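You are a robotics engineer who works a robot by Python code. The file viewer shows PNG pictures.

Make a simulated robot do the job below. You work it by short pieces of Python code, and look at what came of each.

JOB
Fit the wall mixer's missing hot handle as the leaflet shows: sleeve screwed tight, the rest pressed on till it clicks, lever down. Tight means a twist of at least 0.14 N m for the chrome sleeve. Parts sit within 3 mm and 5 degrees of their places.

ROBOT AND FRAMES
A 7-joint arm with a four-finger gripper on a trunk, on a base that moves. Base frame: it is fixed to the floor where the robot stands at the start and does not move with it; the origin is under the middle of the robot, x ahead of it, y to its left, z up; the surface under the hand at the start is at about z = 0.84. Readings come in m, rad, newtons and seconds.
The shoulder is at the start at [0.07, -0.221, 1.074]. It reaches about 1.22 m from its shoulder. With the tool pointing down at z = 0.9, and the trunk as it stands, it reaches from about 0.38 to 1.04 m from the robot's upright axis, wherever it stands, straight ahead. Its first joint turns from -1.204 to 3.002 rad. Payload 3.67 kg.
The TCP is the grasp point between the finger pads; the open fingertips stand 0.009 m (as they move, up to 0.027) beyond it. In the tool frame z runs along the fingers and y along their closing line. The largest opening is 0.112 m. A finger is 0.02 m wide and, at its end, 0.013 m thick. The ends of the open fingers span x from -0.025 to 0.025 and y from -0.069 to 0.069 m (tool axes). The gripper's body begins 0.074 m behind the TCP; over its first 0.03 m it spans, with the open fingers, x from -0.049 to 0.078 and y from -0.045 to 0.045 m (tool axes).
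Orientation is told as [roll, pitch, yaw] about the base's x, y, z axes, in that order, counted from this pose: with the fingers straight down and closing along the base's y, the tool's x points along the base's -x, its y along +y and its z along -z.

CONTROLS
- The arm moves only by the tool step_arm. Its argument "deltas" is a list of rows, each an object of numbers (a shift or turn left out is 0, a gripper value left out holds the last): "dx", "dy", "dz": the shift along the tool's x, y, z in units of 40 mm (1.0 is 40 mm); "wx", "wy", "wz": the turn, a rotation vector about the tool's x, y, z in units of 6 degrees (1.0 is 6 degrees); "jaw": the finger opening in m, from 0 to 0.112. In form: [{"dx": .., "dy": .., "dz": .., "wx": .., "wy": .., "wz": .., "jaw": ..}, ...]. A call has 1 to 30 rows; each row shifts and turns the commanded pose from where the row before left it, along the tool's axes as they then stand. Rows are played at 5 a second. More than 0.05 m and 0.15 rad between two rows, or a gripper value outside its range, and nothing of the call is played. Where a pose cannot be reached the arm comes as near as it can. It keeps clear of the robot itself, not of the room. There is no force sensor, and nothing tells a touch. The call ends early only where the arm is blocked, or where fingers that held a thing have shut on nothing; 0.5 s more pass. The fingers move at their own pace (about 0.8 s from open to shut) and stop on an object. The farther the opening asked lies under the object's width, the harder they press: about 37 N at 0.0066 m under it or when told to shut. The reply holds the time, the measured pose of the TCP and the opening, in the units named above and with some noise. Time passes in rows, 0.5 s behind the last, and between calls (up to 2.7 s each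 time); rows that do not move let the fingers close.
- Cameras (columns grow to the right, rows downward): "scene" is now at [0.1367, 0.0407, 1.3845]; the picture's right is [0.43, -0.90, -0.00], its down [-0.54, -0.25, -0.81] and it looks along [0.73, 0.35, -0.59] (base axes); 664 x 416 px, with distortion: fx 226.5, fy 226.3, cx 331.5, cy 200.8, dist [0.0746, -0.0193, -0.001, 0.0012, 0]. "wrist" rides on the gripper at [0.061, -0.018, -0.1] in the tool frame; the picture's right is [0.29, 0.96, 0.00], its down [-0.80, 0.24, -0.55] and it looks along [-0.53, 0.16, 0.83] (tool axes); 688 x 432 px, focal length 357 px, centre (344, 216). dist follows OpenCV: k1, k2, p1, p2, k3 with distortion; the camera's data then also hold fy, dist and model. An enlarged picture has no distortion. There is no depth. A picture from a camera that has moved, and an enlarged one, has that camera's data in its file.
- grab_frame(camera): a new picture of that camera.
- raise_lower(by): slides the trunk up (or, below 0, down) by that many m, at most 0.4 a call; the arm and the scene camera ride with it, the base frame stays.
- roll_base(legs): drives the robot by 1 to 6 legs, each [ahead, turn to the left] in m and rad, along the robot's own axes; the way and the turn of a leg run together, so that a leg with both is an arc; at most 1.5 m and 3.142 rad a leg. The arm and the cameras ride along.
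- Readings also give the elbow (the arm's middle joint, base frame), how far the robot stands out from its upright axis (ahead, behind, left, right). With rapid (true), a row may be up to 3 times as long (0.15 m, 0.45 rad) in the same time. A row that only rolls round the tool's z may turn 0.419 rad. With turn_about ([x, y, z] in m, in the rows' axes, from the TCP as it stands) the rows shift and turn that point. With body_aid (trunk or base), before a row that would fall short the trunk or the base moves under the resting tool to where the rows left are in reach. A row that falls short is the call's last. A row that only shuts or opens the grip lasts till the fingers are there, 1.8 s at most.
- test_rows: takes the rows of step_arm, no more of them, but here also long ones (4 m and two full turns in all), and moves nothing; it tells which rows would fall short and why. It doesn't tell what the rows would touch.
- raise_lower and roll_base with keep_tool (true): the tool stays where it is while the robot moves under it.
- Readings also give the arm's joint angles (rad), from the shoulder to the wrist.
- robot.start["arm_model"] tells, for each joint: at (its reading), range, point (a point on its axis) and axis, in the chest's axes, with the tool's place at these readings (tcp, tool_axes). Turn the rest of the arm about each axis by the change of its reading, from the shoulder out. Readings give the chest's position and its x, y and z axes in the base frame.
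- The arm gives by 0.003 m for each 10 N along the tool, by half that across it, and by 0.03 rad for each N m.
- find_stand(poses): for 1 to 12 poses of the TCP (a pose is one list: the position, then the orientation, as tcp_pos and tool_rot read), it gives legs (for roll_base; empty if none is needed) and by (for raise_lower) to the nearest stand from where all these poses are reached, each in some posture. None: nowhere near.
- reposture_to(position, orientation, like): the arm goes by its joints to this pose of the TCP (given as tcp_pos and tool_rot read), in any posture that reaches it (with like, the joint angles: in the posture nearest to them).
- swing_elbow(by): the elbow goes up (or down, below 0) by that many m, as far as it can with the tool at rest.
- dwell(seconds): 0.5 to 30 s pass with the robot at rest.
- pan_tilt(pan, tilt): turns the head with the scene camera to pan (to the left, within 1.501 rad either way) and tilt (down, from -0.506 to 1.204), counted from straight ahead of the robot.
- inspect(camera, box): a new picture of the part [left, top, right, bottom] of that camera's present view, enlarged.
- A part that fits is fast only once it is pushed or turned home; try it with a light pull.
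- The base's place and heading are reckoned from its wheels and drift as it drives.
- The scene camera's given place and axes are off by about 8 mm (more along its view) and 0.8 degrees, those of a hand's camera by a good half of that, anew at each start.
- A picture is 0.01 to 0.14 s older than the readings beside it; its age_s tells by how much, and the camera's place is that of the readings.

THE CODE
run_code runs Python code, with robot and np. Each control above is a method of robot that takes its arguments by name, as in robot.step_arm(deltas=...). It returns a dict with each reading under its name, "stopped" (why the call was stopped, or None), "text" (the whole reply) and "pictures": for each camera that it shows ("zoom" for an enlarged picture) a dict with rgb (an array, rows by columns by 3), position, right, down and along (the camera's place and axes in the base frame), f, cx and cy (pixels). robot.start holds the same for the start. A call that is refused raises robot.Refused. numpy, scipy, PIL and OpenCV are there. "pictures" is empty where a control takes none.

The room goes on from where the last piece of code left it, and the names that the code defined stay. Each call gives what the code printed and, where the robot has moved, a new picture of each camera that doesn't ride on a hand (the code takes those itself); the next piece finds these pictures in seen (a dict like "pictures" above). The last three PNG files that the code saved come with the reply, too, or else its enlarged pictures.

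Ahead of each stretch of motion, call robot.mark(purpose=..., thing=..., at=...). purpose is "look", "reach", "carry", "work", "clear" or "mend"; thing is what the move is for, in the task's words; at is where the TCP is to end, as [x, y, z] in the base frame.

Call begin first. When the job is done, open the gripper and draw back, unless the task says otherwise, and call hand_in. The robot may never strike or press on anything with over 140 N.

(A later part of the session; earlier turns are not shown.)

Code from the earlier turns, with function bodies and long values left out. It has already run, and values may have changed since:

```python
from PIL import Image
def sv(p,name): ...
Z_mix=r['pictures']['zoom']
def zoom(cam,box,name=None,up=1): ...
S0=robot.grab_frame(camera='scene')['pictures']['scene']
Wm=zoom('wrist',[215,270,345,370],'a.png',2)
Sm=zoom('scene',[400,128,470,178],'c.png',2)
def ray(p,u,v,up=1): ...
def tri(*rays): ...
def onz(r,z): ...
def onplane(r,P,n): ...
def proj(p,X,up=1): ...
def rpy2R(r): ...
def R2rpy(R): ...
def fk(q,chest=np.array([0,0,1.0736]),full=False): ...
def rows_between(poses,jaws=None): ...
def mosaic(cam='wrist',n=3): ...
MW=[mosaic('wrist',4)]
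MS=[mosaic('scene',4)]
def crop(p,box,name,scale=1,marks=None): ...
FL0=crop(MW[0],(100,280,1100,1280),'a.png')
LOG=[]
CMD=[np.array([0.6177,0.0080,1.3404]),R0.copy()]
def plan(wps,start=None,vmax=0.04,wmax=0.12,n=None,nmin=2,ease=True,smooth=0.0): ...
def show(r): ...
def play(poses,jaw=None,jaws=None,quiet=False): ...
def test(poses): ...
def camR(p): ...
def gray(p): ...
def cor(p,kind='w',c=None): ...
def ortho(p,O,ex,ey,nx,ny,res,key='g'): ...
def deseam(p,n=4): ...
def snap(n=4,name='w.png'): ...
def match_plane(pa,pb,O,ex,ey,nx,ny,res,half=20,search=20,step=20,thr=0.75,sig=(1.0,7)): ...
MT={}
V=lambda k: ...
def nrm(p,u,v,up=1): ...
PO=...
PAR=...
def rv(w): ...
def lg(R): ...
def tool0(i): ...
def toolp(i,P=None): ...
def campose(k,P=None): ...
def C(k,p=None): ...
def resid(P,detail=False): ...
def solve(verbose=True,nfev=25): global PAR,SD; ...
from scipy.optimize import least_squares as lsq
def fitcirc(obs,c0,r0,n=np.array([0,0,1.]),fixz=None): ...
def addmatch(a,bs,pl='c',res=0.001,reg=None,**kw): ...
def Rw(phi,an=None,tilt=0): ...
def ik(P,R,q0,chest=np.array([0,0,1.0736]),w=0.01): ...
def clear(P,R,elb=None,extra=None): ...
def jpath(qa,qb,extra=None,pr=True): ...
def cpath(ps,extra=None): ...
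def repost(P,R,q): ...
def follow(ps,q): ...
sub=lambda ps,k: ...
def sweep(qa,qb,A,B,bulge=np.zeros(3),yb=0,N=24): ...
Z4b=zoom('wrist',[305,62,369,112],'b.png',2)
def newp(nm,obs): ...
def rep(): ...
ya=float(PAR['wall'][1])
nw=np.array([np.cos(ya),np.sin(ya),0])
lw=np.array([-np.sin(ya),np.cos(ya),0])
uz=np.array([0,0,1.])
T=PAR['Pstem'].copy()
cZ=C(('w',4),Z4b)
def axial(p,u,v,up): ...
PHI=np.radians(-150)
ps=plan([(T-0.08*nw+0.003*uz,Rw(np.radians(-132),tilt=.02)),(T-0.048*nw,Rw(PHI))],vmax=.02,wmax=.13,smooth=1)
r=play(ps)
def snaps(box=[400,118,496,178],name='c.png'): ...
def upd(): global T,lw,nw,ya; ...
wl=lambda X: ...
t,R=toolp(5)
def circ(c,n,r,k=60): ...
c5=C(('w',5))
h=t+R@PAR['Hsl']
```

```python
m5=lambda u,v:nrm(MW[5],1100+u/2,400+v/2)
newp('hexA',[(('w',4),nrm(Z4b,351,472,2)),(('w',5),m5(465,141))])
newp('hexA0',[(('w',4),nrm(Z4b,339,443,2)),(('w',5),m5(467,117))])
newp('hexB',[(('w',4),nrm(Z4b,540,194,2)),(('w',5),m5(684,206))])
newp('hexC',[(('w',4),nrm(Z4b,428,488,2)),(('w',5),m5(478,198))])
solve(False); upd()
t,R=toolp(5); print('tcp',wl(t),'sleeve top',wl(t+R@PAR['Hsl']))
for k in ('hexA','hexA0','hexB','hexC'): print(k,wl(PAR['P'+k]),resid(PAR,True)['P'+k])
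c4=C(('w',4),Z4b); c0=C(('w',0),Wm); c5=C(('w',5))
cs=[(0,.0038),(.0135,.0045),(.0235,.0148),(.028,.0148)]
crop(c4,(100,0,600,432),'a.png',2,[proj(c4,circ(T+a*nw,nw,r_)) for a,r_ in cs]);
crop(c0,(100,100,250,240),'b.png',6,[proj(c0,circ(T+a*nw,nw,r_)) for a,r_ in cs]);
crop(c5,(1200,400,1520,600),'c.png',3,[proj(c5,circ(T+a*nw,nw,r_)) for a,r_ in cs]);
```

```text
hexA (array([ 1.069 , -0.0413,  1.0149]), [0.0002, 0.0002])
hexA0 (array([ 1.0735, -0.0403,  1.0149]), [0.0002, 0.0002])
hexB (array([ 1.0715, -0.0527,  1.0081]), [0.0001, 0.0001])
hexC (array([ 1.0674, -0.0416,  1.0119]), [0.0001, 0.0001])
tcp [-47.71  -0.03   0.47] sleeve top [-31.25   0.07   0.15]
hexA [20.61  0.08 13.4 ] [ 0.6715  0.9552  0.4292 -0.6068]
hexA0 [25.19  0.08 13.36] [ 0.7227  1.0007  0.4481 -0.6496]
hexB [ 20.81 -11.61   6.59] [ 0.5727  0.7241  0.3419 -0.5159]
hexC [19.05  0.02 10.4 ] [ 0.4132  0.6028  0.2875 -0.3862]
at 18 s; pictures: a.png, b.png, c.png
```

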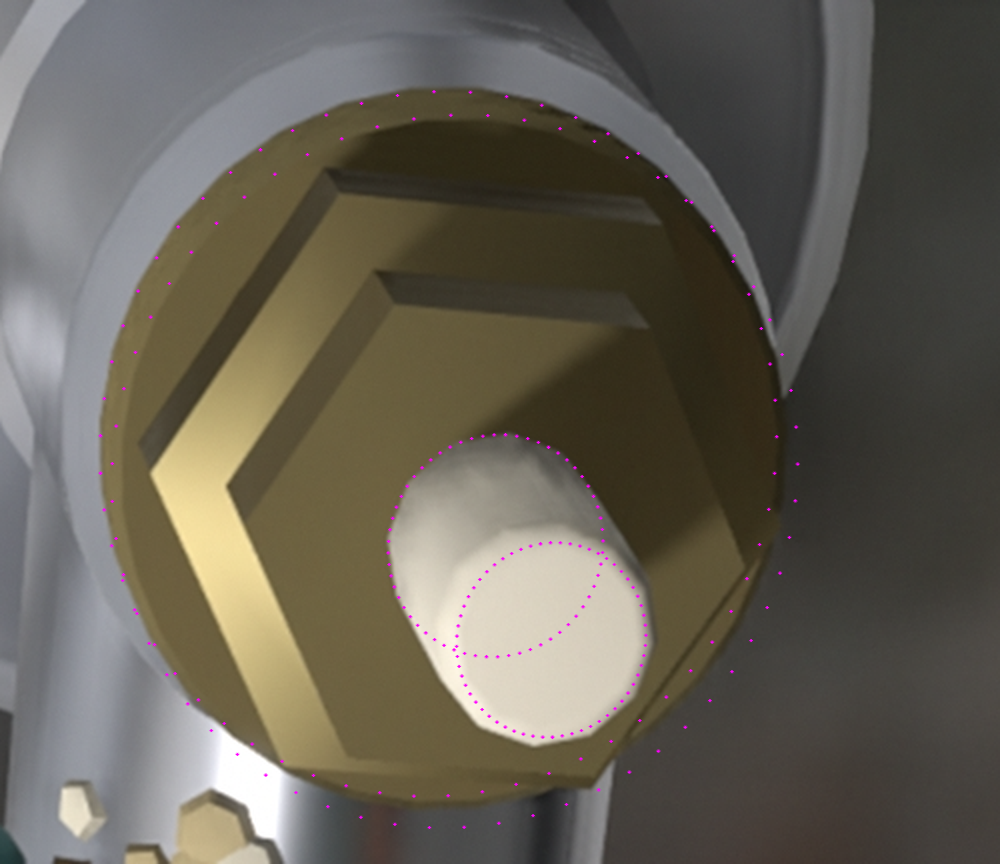

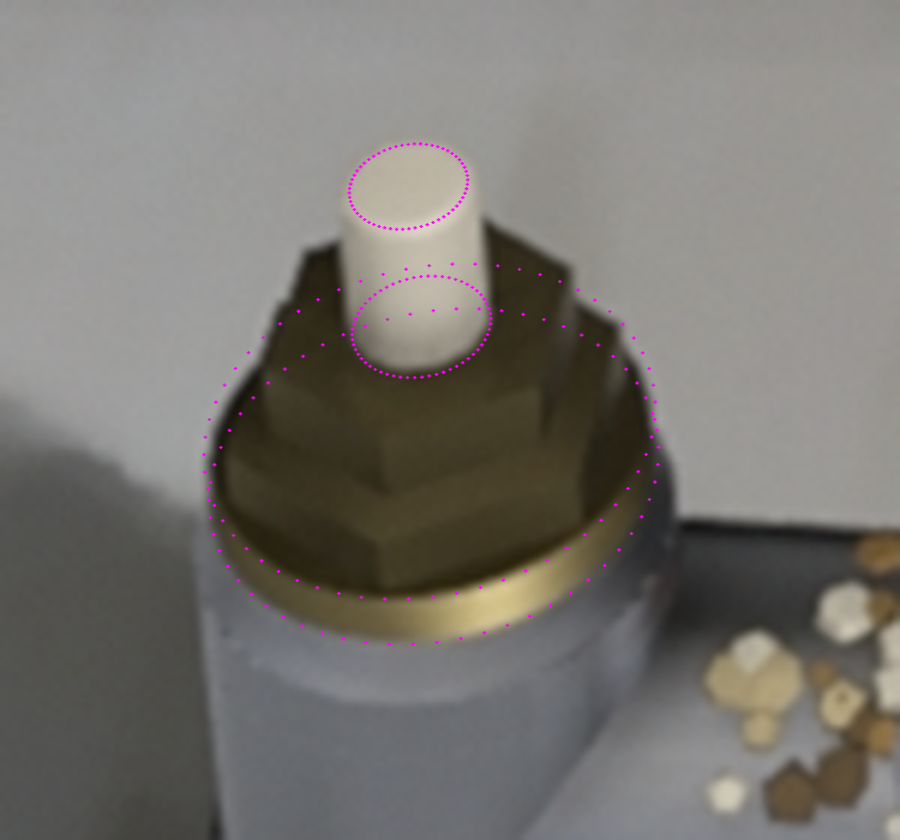

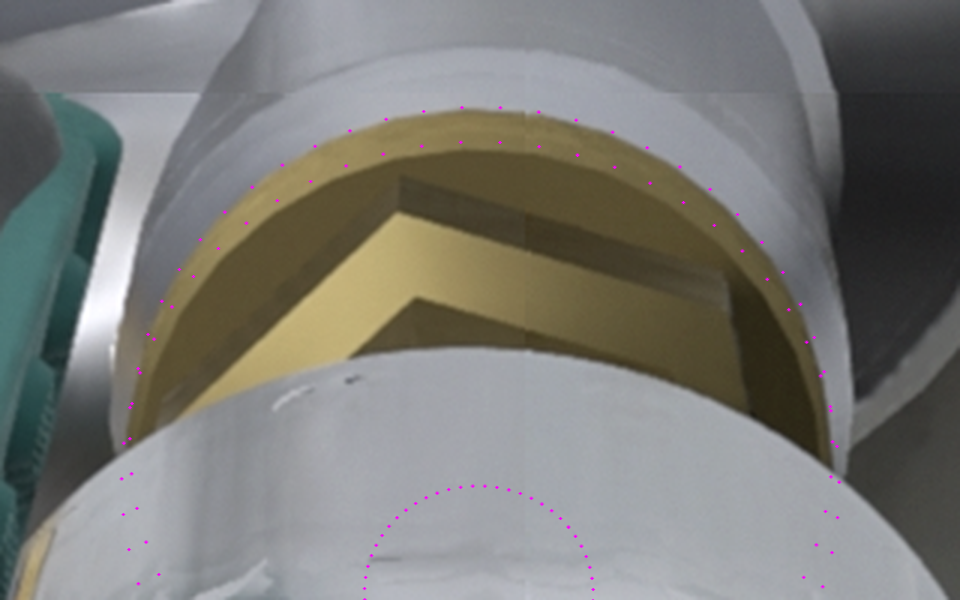

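```python
AX=CMD[0]-((CMD[0]-T)@nw)*nw    # command point level with the stem tip
robot.mark(purpose='carry',thing='chrome sleeve',at=(AX-0.011*nw).tolist())
ps=plan([(AX-0.018*nw,CMD[1])],vmax=.01)
ps+=[(AX-a*nw,CMD[1]) for a in (.0155,.0135,.012,.011)]
r=play(ps); print(wl(np.array(r['tcp_pos'])))
def look(name='w.png',box=None):
    if box: return zoom('wrist',box,name,2)
    p=robot.grab_frame(camera='wrist')['pictures']['wrist']; Image.fromarray(p['rgb']).resize((1376,864),Image.LANCZOS).save(name); return p
BX=[200,70,480,246]
K0=look('a.png',BX)
```

```text
t 21.2 stopped None tcp [ 1.0385 -0.0483  0.9996] rot [-1.565, 1.043, 1.783] jaw 0.0358 
 q [2.229, -0.215, 0.016, 1.552, -0.033, 0.906, -2.475] elbow [0.4935, -0.1091, 1.3549] chest [0.0016, 0.0002, 1.0748] base [0.0016, -0.001, 0.001] 
 meas-cmd(tool,mm) [-1.3241  1.6868  0.3203] mrad [ 1.1465 -4.04    4.1858]
[-10.68  -0.66  -1.86]
at 21 s; pictures: scene, a.png
```

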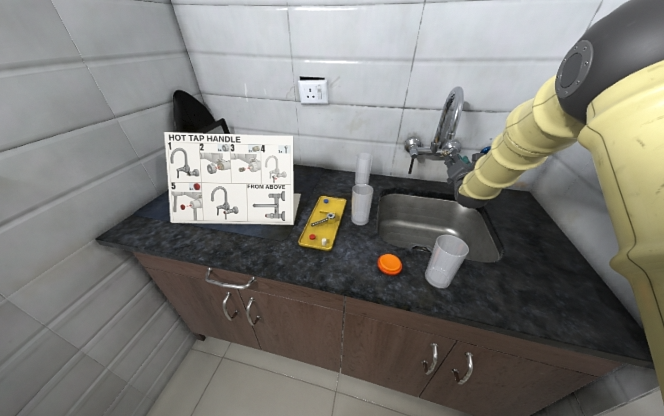

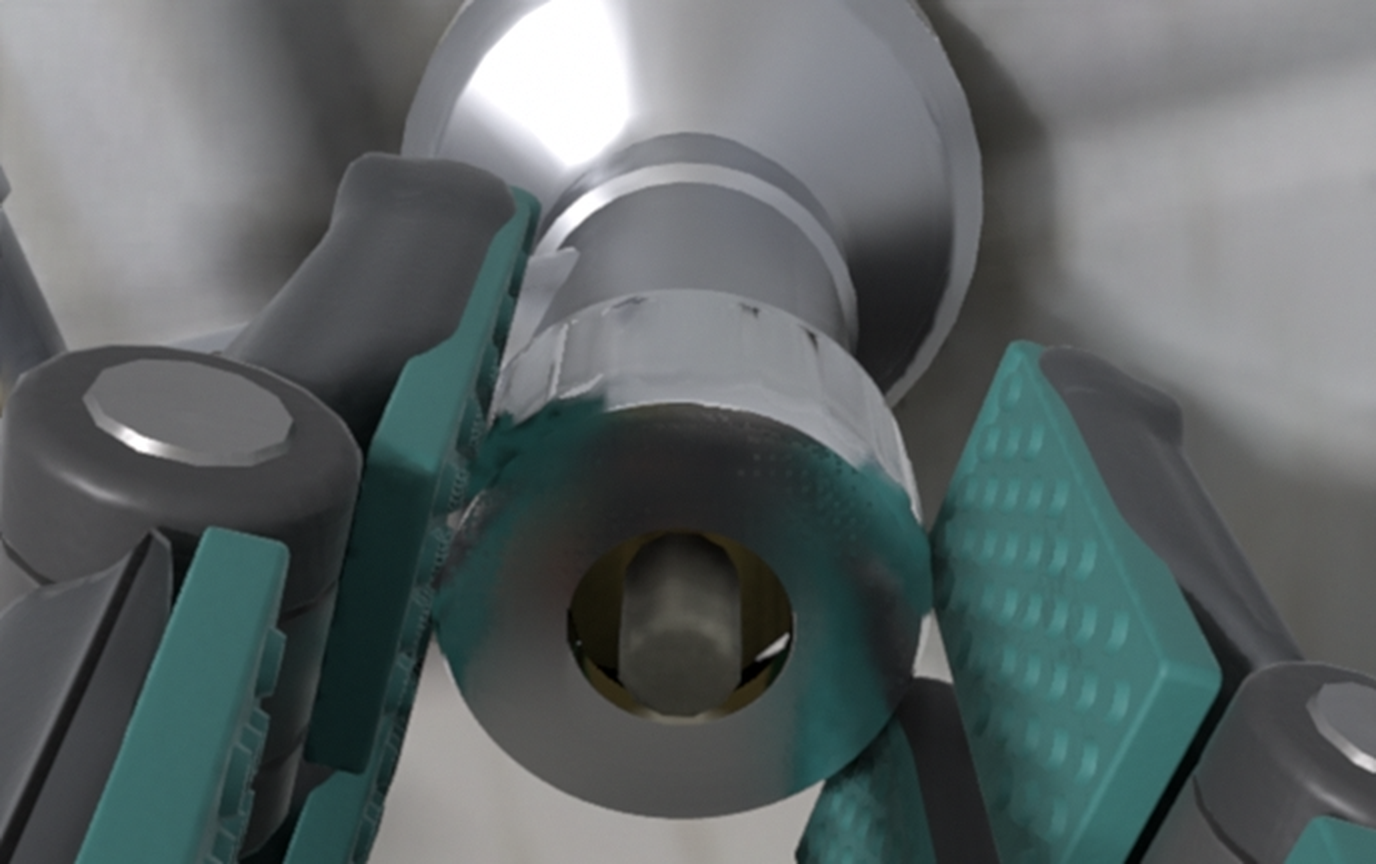

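```python
def locate(i):
    key='T%d'%i; PAR.setdefault(key,np.zeros(6))
    for j in range(len(MW)): PAR.setdefault('T%d'%j,np.zeros(6))
    for j in range(len(MS)): PAR.setdefault('U%d'%j,np.zeros(6))
    def f(x):
        P=dict(PAR);P[key]=x; return resid(P)
    s=lsq(f,PAR[key],loss='soft_l1',f_scale=2,x_scale=1e-3); PAR[key]=s.x
    t,R=toolp(i); print('view',i,'tcp',wl(t),'cmd',wl(MW[i]['cmd'][0]),'axis mrad (l,z)',round(R[:,2]@lw*1000,1),round(R[2,2]*1000,1)); return t,R
import io,contextlib
def loc(refs=[('w',0),('s',0),('w',4),('w',5)],name='w.png'):
    snap(name=name); k=('w',len(MW)-1)
    with contextlib.redirect_stdout(io.StringIO()):
        addmatch(k,refs,search=8,step=10,half=15,thr=.75,sig=(2,8),reg=(0.9,-0.35,1.25,0.4))
        addmatch(k,refs,pl='w',search=6,step=10,half=16,thr=.75,reg=(-0.6,0.84,0.1,1.3))
    print({(b,p):len(o) for (a,b,p),o in MT.items() if a==k})
    return locate(k[1])
t,R=loc()
c=C(('w',6),K0); print('pred tip',proj(c,T,2))
```

```text
view 6 [ 0.9465 -0.0829  1.0637]
{(('w', 0), 'c'): 33, (('s', 0), 'c'): 16, (('w', 4), 'c'): 23, (('w', 5), 'c'): 29, (('w', 0), 'w'): 14, (('s', 0), 'w'): 14, (('w', 5), 'w'): 20}
view 6 tcp [-9.54 -0.1   1.03] cmd [-11.     0.14   0.13] axis mrad (l,z) 0.3 -9.9
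pred tip [682.69   683.3097]
at 21 s; pictures: w.png
```

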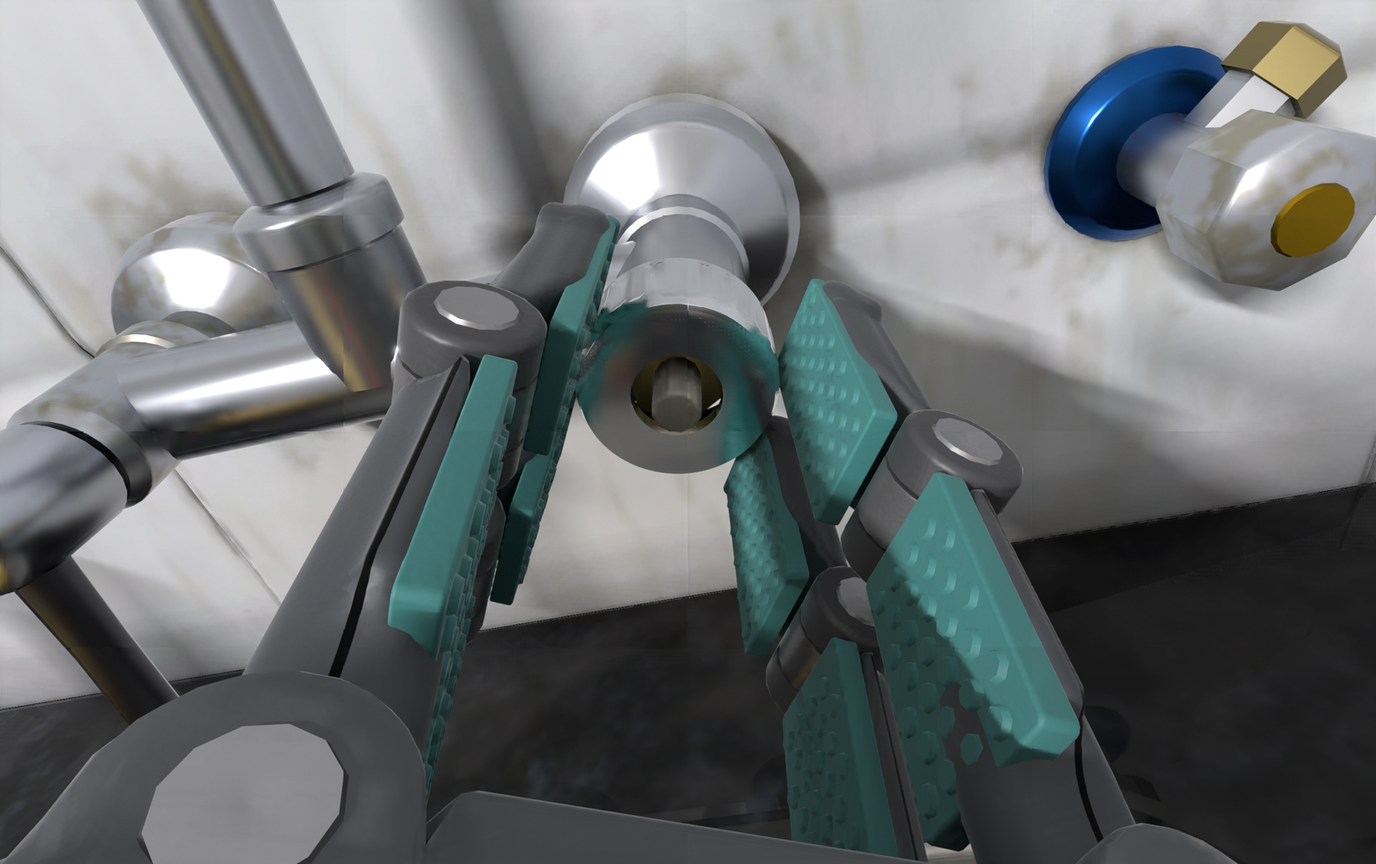

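```python
PO['stem'].append((('w',6),nrm(K0,680,668,2))); PO['valve'].append((('w',6),nrm(MW[6],1316.5,220,.5)))
t,R=locate(6); d=resid(PAR,True); print({k:round(float(np.sqrt(np.mean(v**2))),2) for k,v in d.items() if (isinstance(k,tuple) and k[0][1]>=4) }, d['T6'],d['Pstem'],d['Pvalve'])
for k,o in MT.items():
    if k[0]==('w',6): print(k,o[:,6:].mean(0),o[:,6:8].std(0))
crop(MW[6],(0,0,2752,1728),'a.png',.5,[o[:,:2] for k,o in MT.items() if k[0]==('w',6)]);
```

```text
view 6 tcp [-9.63 -0.13  0.85] cmd [-11.     0.14   0.13] axis mrad (l,z) 0.6 -8.7
{(('w', 4), ('w', 0), 'c'): 1.9, (('w', 4), ('s', 0), 'c'): 1.45, (('w', 4), ('w', 0), 'w'): 1.49, (('w', 4), ('s', 0), 'w'): 0.38, (('s', 4), ('s', 0), 'c'): 0.11, (('s', 4), ('s', 0), 'w'): 0.21, (('w', 5), ('w', 0), 'c'): 0.98, (('w', 5), ('s', 0), 'c'): 1.12, (('w', 5), ('w', 4), 'c'): 3.69, (('w', 5), ('w', 0), 'w'): 3.81, (('w', 5), ('s', 0), 'w'): 1.19, (('w', 6), ('w', 0), 'c'): 1.86, (('w', 6), ('s', 0), 'c'): 1.15, (('w', 6), ('w', 4), 'c'): 3.44, (('w', 6), ('w', 5), 'c'): 5.58, (('w', 6), ('w', 0), 'w'): 2.52, (('w', 6), ('s', 0), 'w'): 1.21, (('w', 6), ('w', 5), 'w'): 4.12} [ 2.29    1.823   6.7712 -4.0423 -3.2576  0.4926 -1.5454  0.7226  1.0653 -8.7086  2.7477  3.6973] [ 0.0895 -0.4015 -0.4188  0.5864 -0.3454 -0.2892 -0.3885  0.0491  1.4294 10.4175] [ 0.3954 -1.1707  1.1246  0.7213  0.2857  0.3064 -1.8357  4.8475]
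(('w', 6), ('w', 0), 'c') [1.8828 1.3541 0.9057] [0.4905 0.94  ]
(('w', 6), ('s', 0), 'c') [1.62   1.5042 0.8398] [0.6232 0.5573]
(('w', 6), ('w', 4), 'c') [2.0162 1.6031 0.8759] [0.3389 0.4315]
(('w', 6), ('w', 5), 'c') [1.1067 1.2772 0.9129] [0.6277 1.2021]
(('w', 6), ('w', 0), 'w') [0.5366 3.0386 0.9272] [0.3887 0.3176]
(('w', 6), ('s', 0), 'w') [0.2776 2.1763 0.9178] [0.7374 0.4342]
(('w', 6), ('w', 5), 'w') [-0.0453  2.4616  0.9492] [1.0022 0.5335]
at 21 s; pictures: a.png
```

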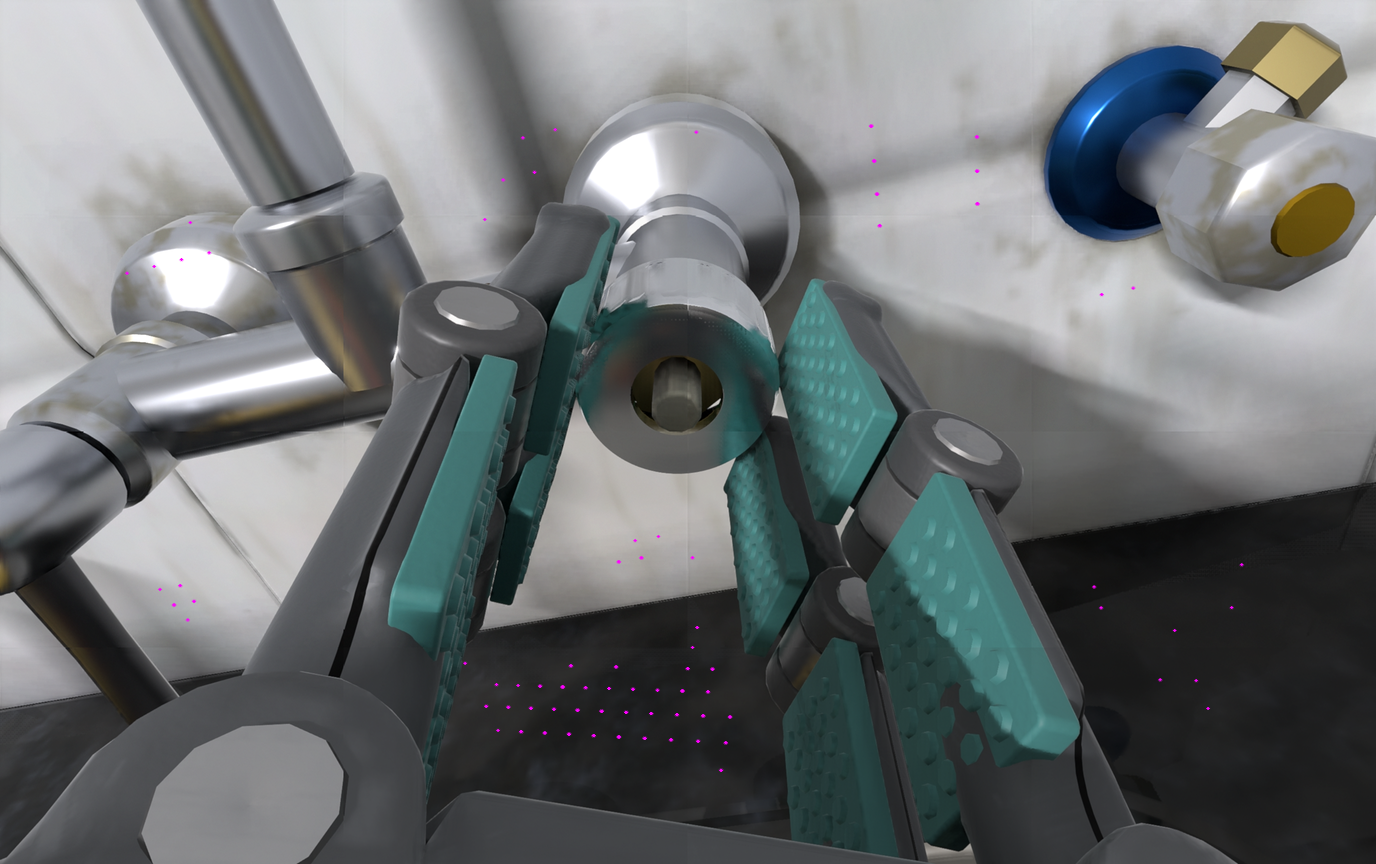

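```python
_res0=resid
def resid(P,detail=False):
    out=_res0(P,True)
    for (a,b,pl),o in MT.items():
        if (a,b,pl) in out:
            k=(a,b,pl)
            if k not in WT: WT[k]=1.0
            out[k]=out[k]*WT[k]
    return out if detail else np.concatenate(list(out.values()))
WT={}
def reweight():
    d=_res0(PAR,True)
    for k,o in MT.items():
        if k in d:
            near=k[0][0]=='w' and k[0][1]>=4
            WT[k]=(0.5/max(1,np.sqrt(np.mean(d[k]**2)))/(1.6 if near else 1))
reweight(); solve(False); upd(); rep(); print(PAR['M'],T,np.degrees(ya),PAR['Hsl'])
for i in (5,6):
    t,R=toolp(i); print(i,wl(t),wl(t+R@PAR['Hsl']),R[:,2]@lw,R[2,2])
d=resid(PAR,True); print(d['Pstem'],d['Pvalve'],d['PhexA'])
```

```text
0 est-cmd [ 0.1 -0.6  0.5] [ 0.2 -0.3  1.1] [ 0.8  0.6  1.6 -1.   0.6 -0.9 -0.7 -0.4 -0.3 -0.3  0.4  1.2]
1 est-cmd [0.8 0.5 1. ] [-3.5 -3.   0.5] [ 0.7 -0.4 -0.6  0.9 -1.1  0.7  0.5  0.7  1.2  0.6  0.7 -1.3]
2 est-cmd [1.1 0.3 0.7] [0.2 4.9 2.2] [ 1.  -0.1  0.9  0.1 -0.1  0.8 -1.2 -0.5 -1.6  0.5  1.3  0.2]
3 est-cmd [ 0.7 -0.3  1.2] [-0.6  1.3  1.6] [-0.1 -0.2 -2.3  3.1 -1.4  0.4 -1.  -0.3 -0.9 -0.1 -0.4 -0.6]
4 est-cmd [ 0.2 -0.7  0.4] [-3.4 -0.2 -3.5] [-0.2  0.7 -1.2 -1.3  0.6 -0.3 -1.1 -0.7  0.5 -0.  -0.5 -0.2]
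5 est-cmd [ 0.1 -0.5  0.1] [2.3 2.  2.5] [ 0.1 -0.4  0.3 -0.7  0.8 -2.1 -1.4 -0.9 -0.5 -0.5 -1.2  0.1]
6 est-cmd [ 0.8 -0.4 -0.3] [3.7 3.3 2.3] [ 0.8  0.9  4.3 -0.3  0.6  0.1 -2.6  0.1 -0.8 -0.3 -0.3  0.7]
[ 0.0033  0.      0.0032  0.0049  0.0075 -0.0038] [ 1.049  -0.0457  1.0013] 11.706085618051059 [-0.0002  0.0001  0.0165]
5 [-48.12  -0.08   0.48] [-31.58  -0.02   0.28] 0.0024061904867445478 -0.001531693203554887
6 [-10.47  -0.12   0.07] [ 6.08 -0.06 -0.15] 0.0021703902085765613 -0.0025033647331436292
[-0.0537 -0.2155 -0.4754  0.7137 -0.4832 -0.8537 -0.388   0.1524 -0.249   0.1792] [ 0.5107 -0.9817  0.8989  0.3847  0.331   0.0566 -0.1114  0.1354] [ 0.2521  0.3442  0.1662 -0.2304]
at 21 s; pictures: none, as the robot has not moved
```

```python
robot.mark(purpose='work',thing='chrome sleeve',at=(AX-0.007*nw).tolist())
DEP=[-0.011]; ANG=[-150.]
def screw(dang,dep,step=12,pre=None):
    ps=[(CMD[0].copy(),CMD[1].copy())]
    if pre is not None: ps.append((AX+pre*nw,CMD[1].copy())); DEP[0]=pre
    n=int(np.ceil(abs(dang)/step))
    for s in np.linspace(0,1,n+1)[1:]: ps.append((AX+(DEP[0]+(dep-DEP[0])*s)*nw,Rw(np.radians(ANG[0]+dang*s))))
    r=play(ps); DEP[0]=dep; ANG[0]+=dang; print('ang',ANG[0],'tcp',wl(np.array(r['tcp_pos'])),r.get("joints allow a turn about the tool's z of")); return r
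r=screw(60,-0.008,pre=-0.009)
K1=look('a.png',BX)
```

```text
t 22.8 stopped None tcp [ 1.0387 -0.0483  0.9994] rot [-1.572, 0.004, 1.776] jaw 0.0358 
 q [2.157, 0.115, 0.389, 1.55, -0.089, 0.888, -1.904] elbow [0.5201, -0.2675, 1.3335] chest [0.0011, -0.0003, 1.075] base [0.0016, -0.001, 0.001] 
 meas-cmd(tool,mm) [ 0.8403  2.1901 -2.4839] mrad [ 1.2055 -0.8963 -3.9995]
ang -90.0 tcp [-10.65  -0.45  -1.85] [6.283, -1.222]
at 23 s; pictures: scene, a.png
```

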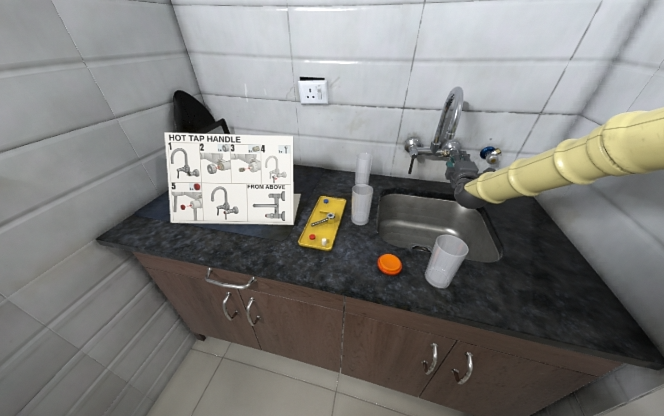

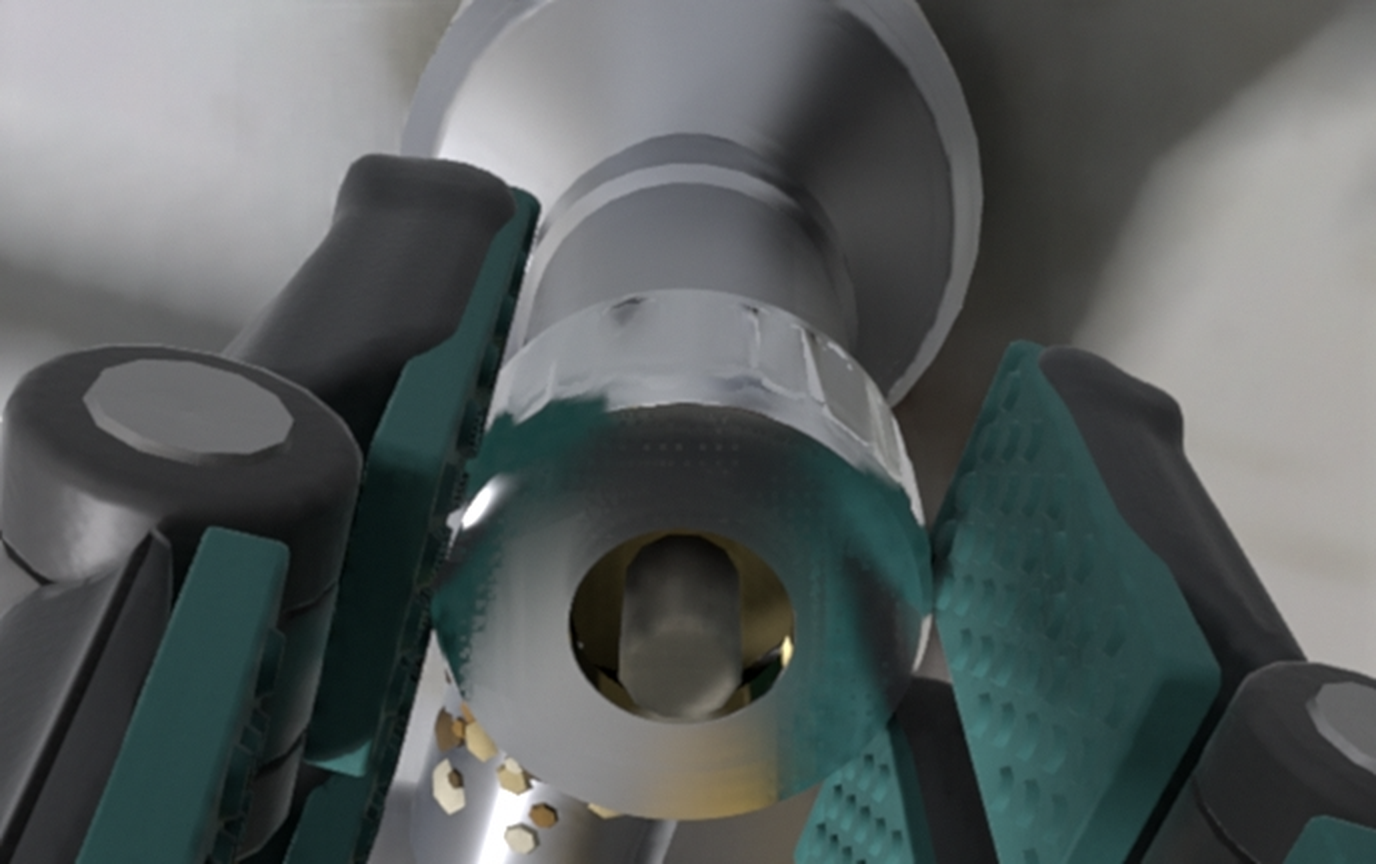

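```python
def roll(dang,step=22.5):
    n=int(np.ceil(abs(dang)/step-1e-9))
    r=robot.step_arm(deltas=[{'wz':dang/n/6}]*n); ANG[0]+=dang; CMD[1]=CMD[1]@rv([0,0,np.radians(dang)])
    LOG.append(dict(r={a:b for a,b in r.items() if a!='pictures'},cmd=(CMD[0].copy(),CMD[1].copy()))); show(r)
    print('ang',ANG[0],'tcp',wl(np.array(r['tcp_pos'])),'elbow l',round(float(np.array(r['elbow'])@lw),3))
    if r['stopped']: print(r['text'])
    return r
cS0=C(('s',0),S0); print('right wall l',[round(float(onz(ray(cS0,*q,2),.84)@lw),3) for q in [(1058,383),(1200,555),(1318,715)]])
r=roll(45)
K2=look('a.png',BX)
```

```text
right wall l [-0.596, -0.596, -0.587]
t 23.5 stopped None tcp [ 1.0388 -0.0481  0.9995] rot [-1.571, -0.782, 1.773] jaw 0.0358 
 q [2.03, 0.328, 0.693, 1.55, -0.113, 0.86, -1.47] elbow [0.5316, -0.3652, 1.2707] chest [-0.0002, -0.0007, 1.0731] base [0.0016, -0.001, 0.001] 
 meas-cmd(tool,mm) [ 1.9479  1.0078 -2.3454] mrad [ 1.6904  1.4914 -3.3983]
ang -45.0 tcp [-10.51  -0.27  -1.75] elbow l -0.465
at 24 s; pictures: scene, a.png
```

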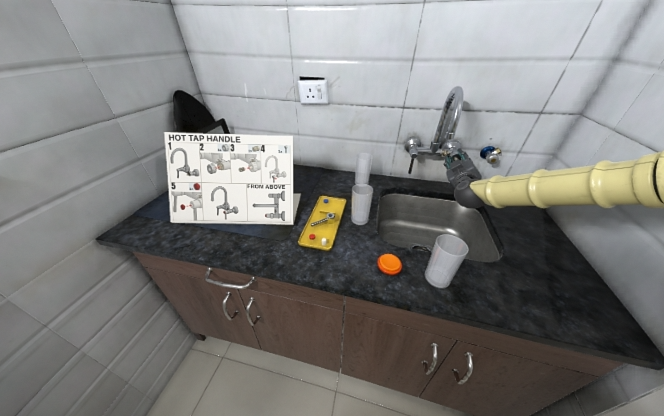

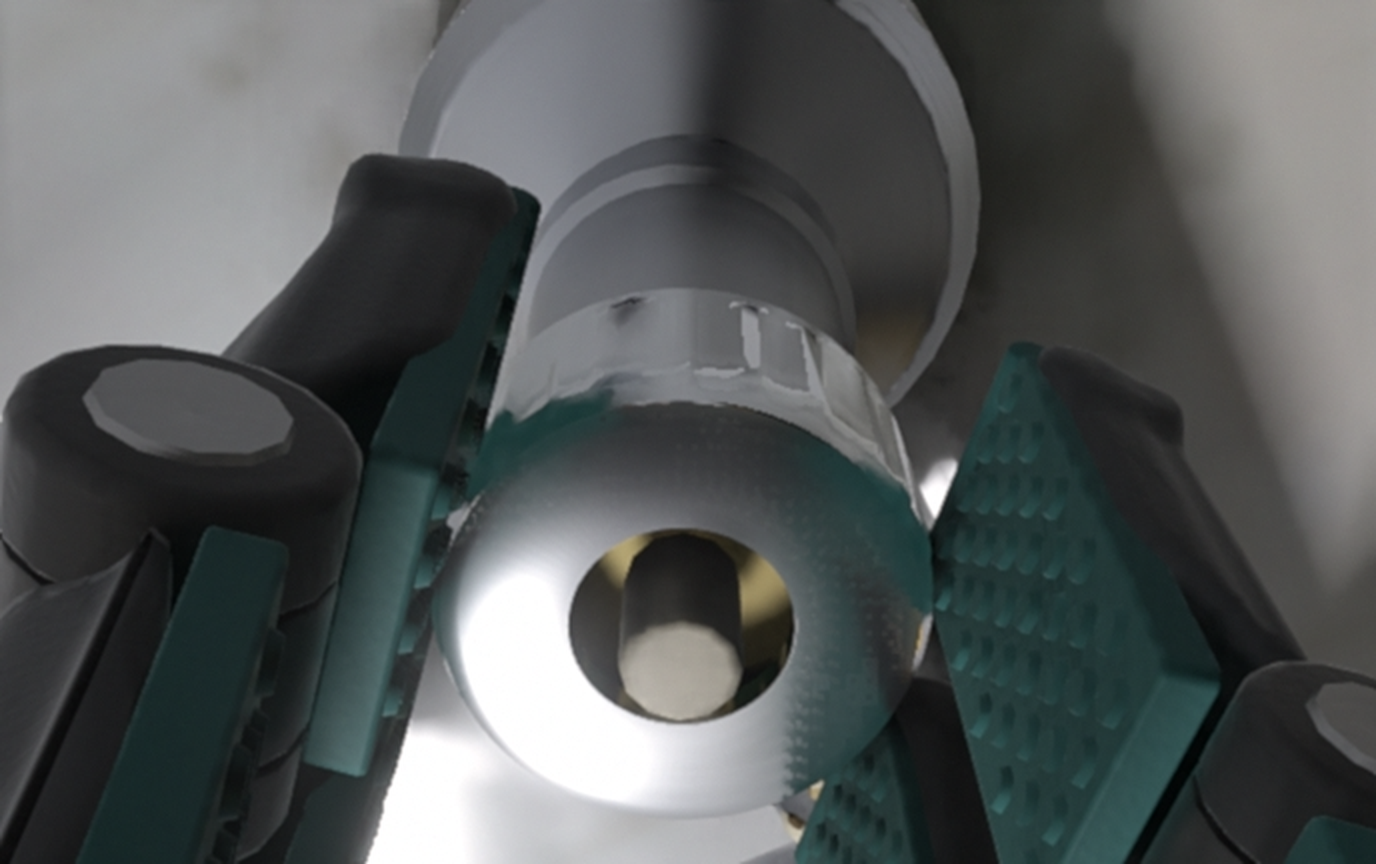

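```python
def elbow_up(by):
    r=robot.swing_elbow(by=by); LOG.append(dict(r={a:b for a,b in r.items() if a!='pictures'},cmd=(CMD[0].copy(),CMD[1].copy()))); show(r); print('elbow l',round(float(np.array(r['elbow'])@lw),3)); return r
def swivel(r):
    return np.degrees(np.arcsin(np.clip((-0.243-np.array(r['elbow'])@lw)/0.335,-1,1)))
r=elbow_up(0.12); print(r['text'][:200],swivel(r))
da=min(100,(44-swivel(r))/0.44)
if da>30: r=roll(float(round(da)))
K3=look('a.png',BX)
```

```text
t 25.1 stopped None tcp [ 1.0388 -0.0481  0.9995] rot [-1.567, -0.784, 1.77] jaw 0.0358 
 q [2.208, -0.054, 0.194, 1.548, -0.056, 0.899, -0.874] elbow [0.5073, -0.1851, 1.3545] chest [0.0011, 0.0009, 1.0745] base [0.0016, -0.001, 0.001] 
 meas-cmd(tool,mm) [ 1.9479  1.0078 -2.3454] mrad [-0.1883  3.6157 -1.3913]
elbow l -0.284
t: 25.1
tcp_pos: [1.0388, -0.0481, 0.9995]
tool_rot: [-1.567, -0.784, 1.77]
grip_width: 0.0358
joint angles: [2.208, -0.054, 0.194, 1.548, -0.056, 0.899, -0.874]
elbow: [0.5073, -0.1851, 1.3545]
out o 7.0604321794941205
t 26.3 stopped None tcp [ 1.0391 -0.0471  1.001 ] rot [1.571, -0.894, -1.371] jaw 0.0358 
 q [2.007, 0.351, 0.735, 1.55, -0.117, 0.86, -0.051] elbow [0.5326, -0.3773, 1.2593] chest [0.0006, -0.0008, 1.0739] base [0.0016, -0.001, 0.001] 
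 meas-cmd(tool,mm) [ 0.6181 -0.1743 -1.8488] mrad [ 3.3094 -2.8332 -3.8824]
ang 39.0 tcp [-10.02   0.65  -0.25] elbow l -0.478
at 26 s; pictures: scene, a.png
```

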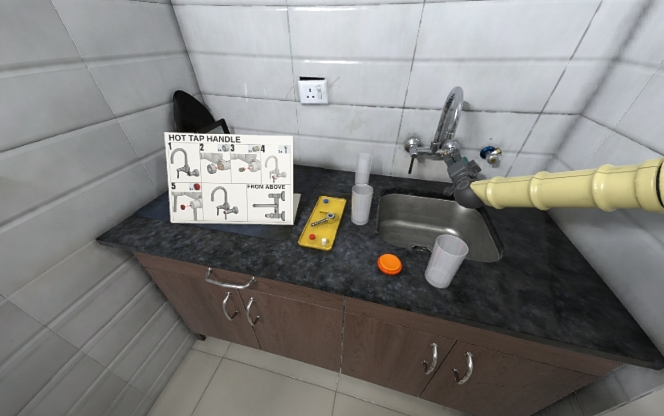

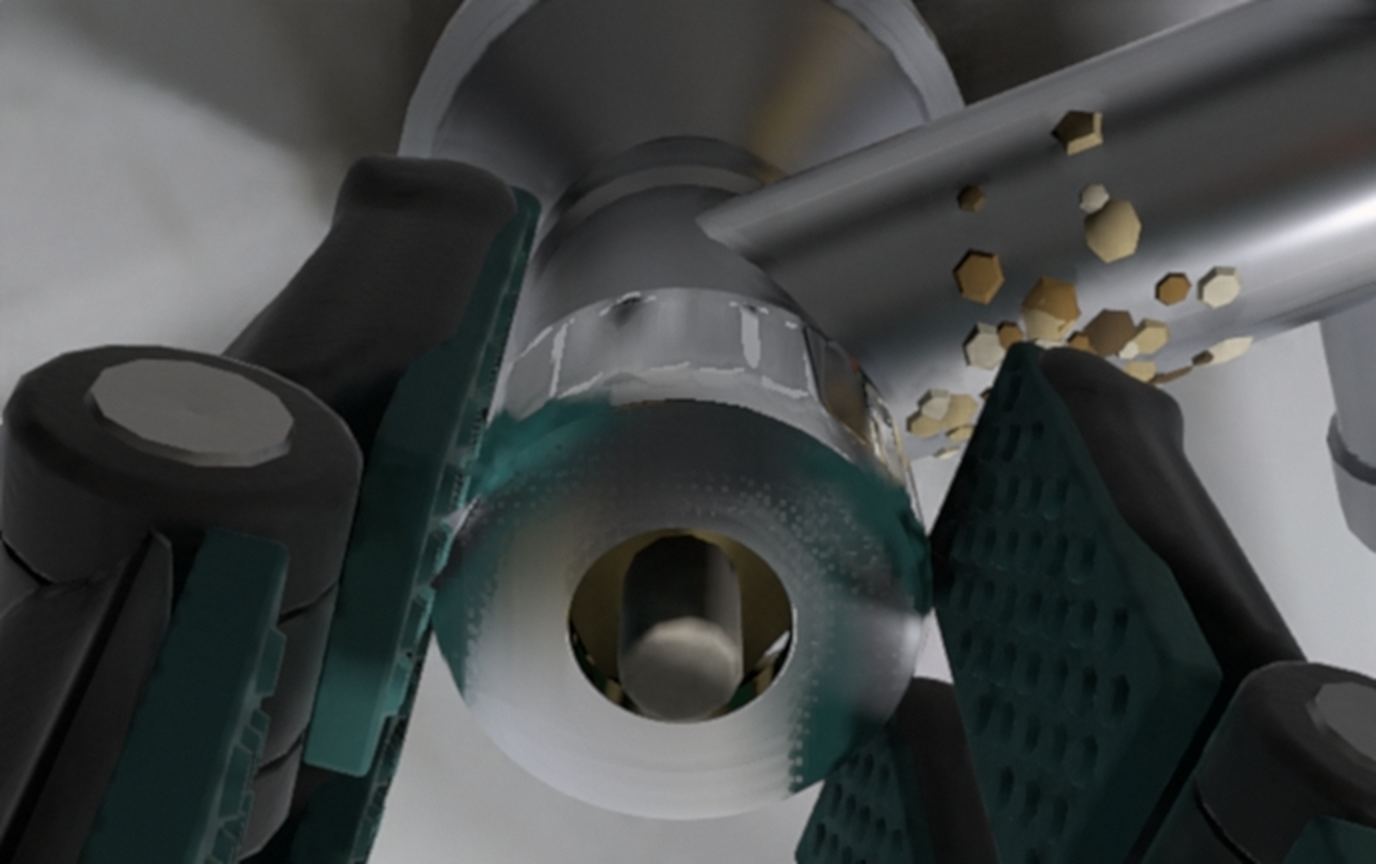

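```python
r=elbow_up(0.12)
da=min(100,(44-swivel(r))/0.44)
r=screw(float(round(da)),-0.0075,step=21)
K4=look('a.png',BX)
r=elbow_up(0.12)
da=min((44-swivel(r))/0.44,np.degrees(2.92-r['joint angles'][6])/0.57)
r=screw(float(round(da)),-0.007,step=21)
K5=look('b.png',BX)
```

```text
t 28.0 stopped None tcp [ 1.0391 -0.0472  1.001 ] rot [1.568, -0.887, -1.367] jaw 0.0358 
 q [2.21, -0.061, 0.187, 1.548, -0.054, 0.902, 0.604] elbow [0.5073, -0.1807, 1.3535] chest [0.0002, 0.0001, 1.0754] base [0.0016, -0.001, 0.001] 
 meas-cmd(tool,mm) [ 0.5565 -0.2504 -1.8691] mrad [ 3.1948 -0.3194  3.1184]
elbow l -0.28
t 29.4 stopped None tcp [ 1.0394 -0.0471  1.001 ] rot [1.568, 0.61, -1.372] jaw 0.0358 
 q [2.0, 0.356, 0.747, 1.548, -0.113, 0.855, 1.438] elbow [0.5301, -0.3797, 1.257] chest [0.001, -0.0009, 1.0724] base [0.0016, -0.001, 0.001] 
 meas-cmd(tool,mm) [-0.1806 -0.5939 -2.055 ] mrad [-0.3641 -4.5189 -0.8589]
ang 125.0 tcp [-9.72  0.59 -0.25] [3.316, -2.269]
t 31.1 stopped None tcp [ 1.0394 -0.0471  1.001 ] rot [1.568, 0.61, -1.372] jaw 0.0358 
 q [2.199, -0.016, 0.237, 1.548, -0.058, 0.895, 2.032] elbow [0.5107, -0.2052, 1.3505] chest [0.0011, -0.0014, 1.0741] base [0.0016, -0.001, 0.001] 
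 meas-cmd(tool,mm) [-0.1806 -0.5939 -2.055 ] mrad [-0.3641 -4.5189 -0.8589]
elbow l -0.305
t 32.3 stopped None tcp [ 1.0396 -0.0471  1.001 ] rot [-1.562, 1.202, 1.781] jaw 0.0358 
 q [2.004, 0.353, 0.74, 1.548, -0.115, 0.852, 2.779] elbow [0.5317, -0.375, 1.2554] chest [0.0002, -0.0016, 1.0738] base [0.0016, -0.001, 0.001] 
 meas-cmd(tool,mm) [-0.6054  0.0694 -2.3592] mrad [-3.2963 -2.1285  2.2678]
ang 201.0 tcp [-9.53  0.55 -0.25] [1.92, -2.269]
at 32 s; pictures: scene, a.png, b.png
```

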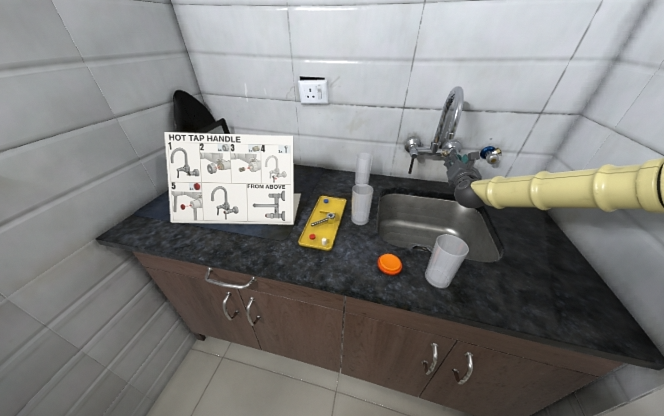

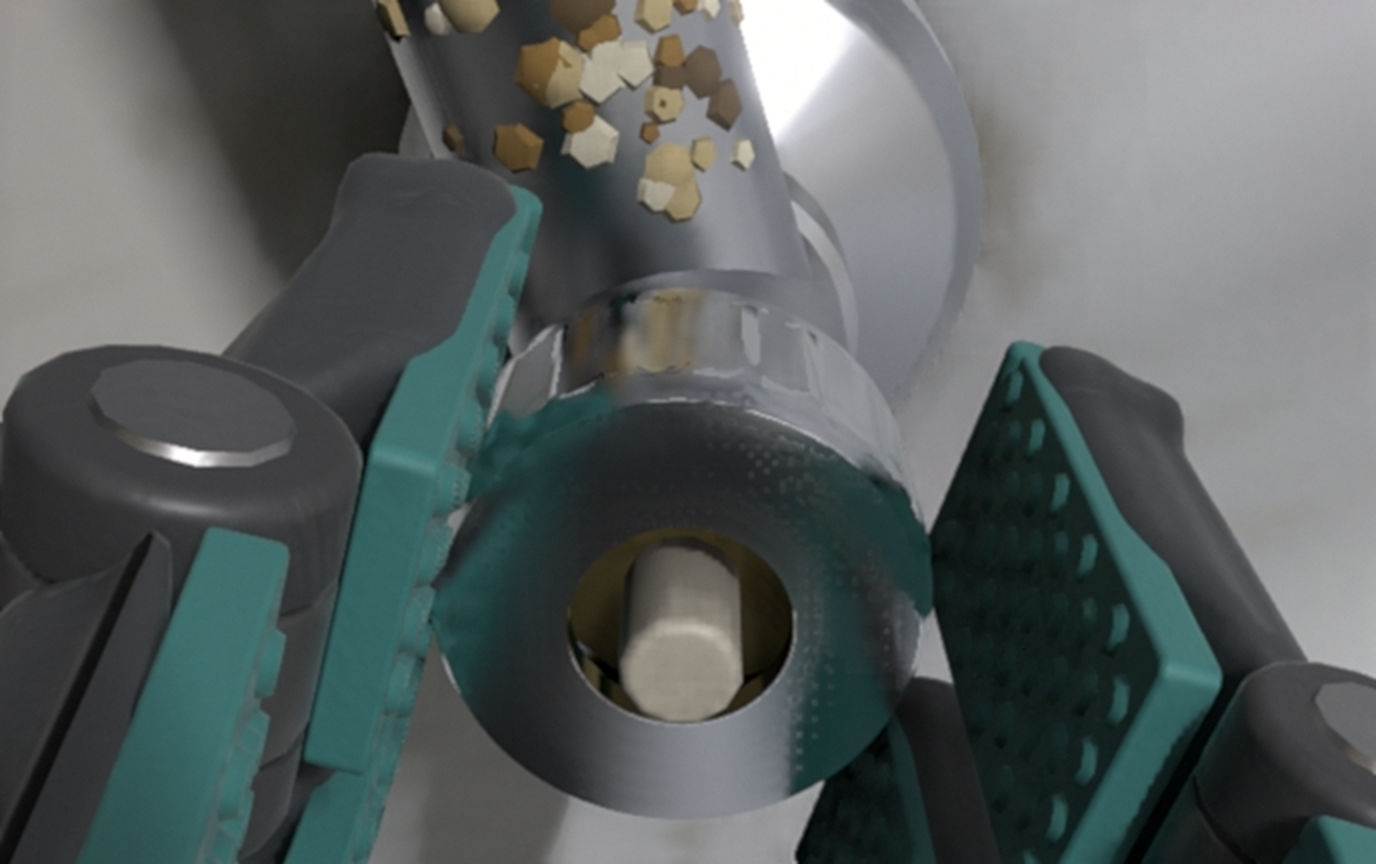

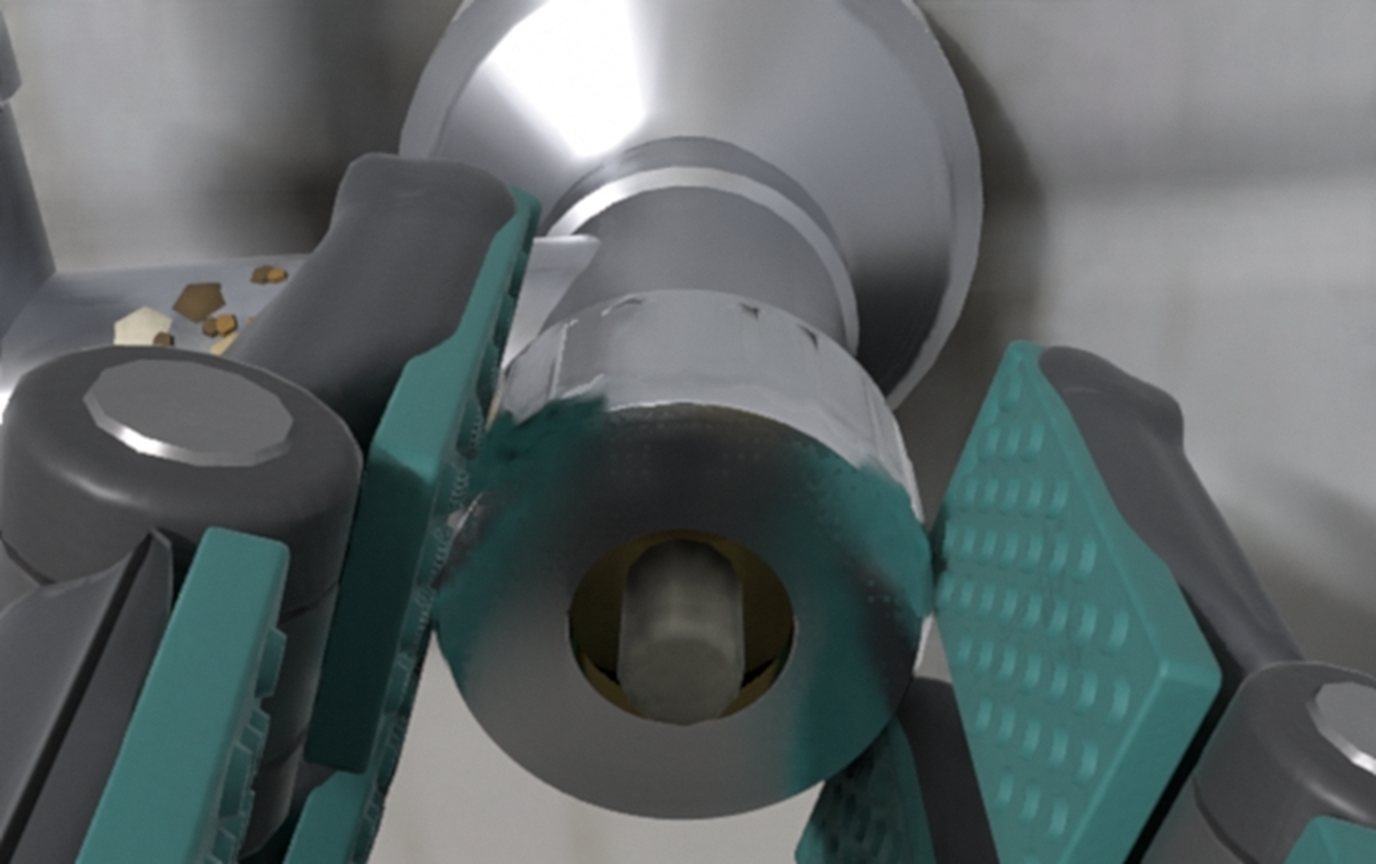

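```python
r=play([(CMD[0].copy(),CMD[1]),(AX-0.0095*nw,CMD[1]),(AX-0.012*nw,CMD[1])]); DEP[0]=-0.012; print(wl(np.array(r['tcp_pos'])))
K6=look('a.png',BX)
print(robot.test_rows(deltas=[{'wz':-3.75}]*6+[{'wz':3.75}]*6)['text'])
print(robot.test_rows(deltas=[{'wz':-3.5}]*6+[{'wz':3.5}]*6)['text'])
```

```text
t 33.1 stopped None tcp [ 1.0396 -0.0471  1.001 ] rot [-1.563, 1.203, 1.782] jaw 0.0358 
 q [1.974, 0.384, 0.796, 1.55, -0.12, 0.848, 2.723] elbow [0.5314, -0.3901, 1.2434] chest [0.0012, -0.0, 1.0733] base [0.0017, -0.001, 0.001] 
 meas-cmd(tool,mm) [-0.6054  0.0694  2.6408] mrad [-1.3619 -2.4796  1.2675]
[-9.53  0.55 -0.25]
every row is in reach
every row is in reach
at 33 s; pictures: scene, a.png
```

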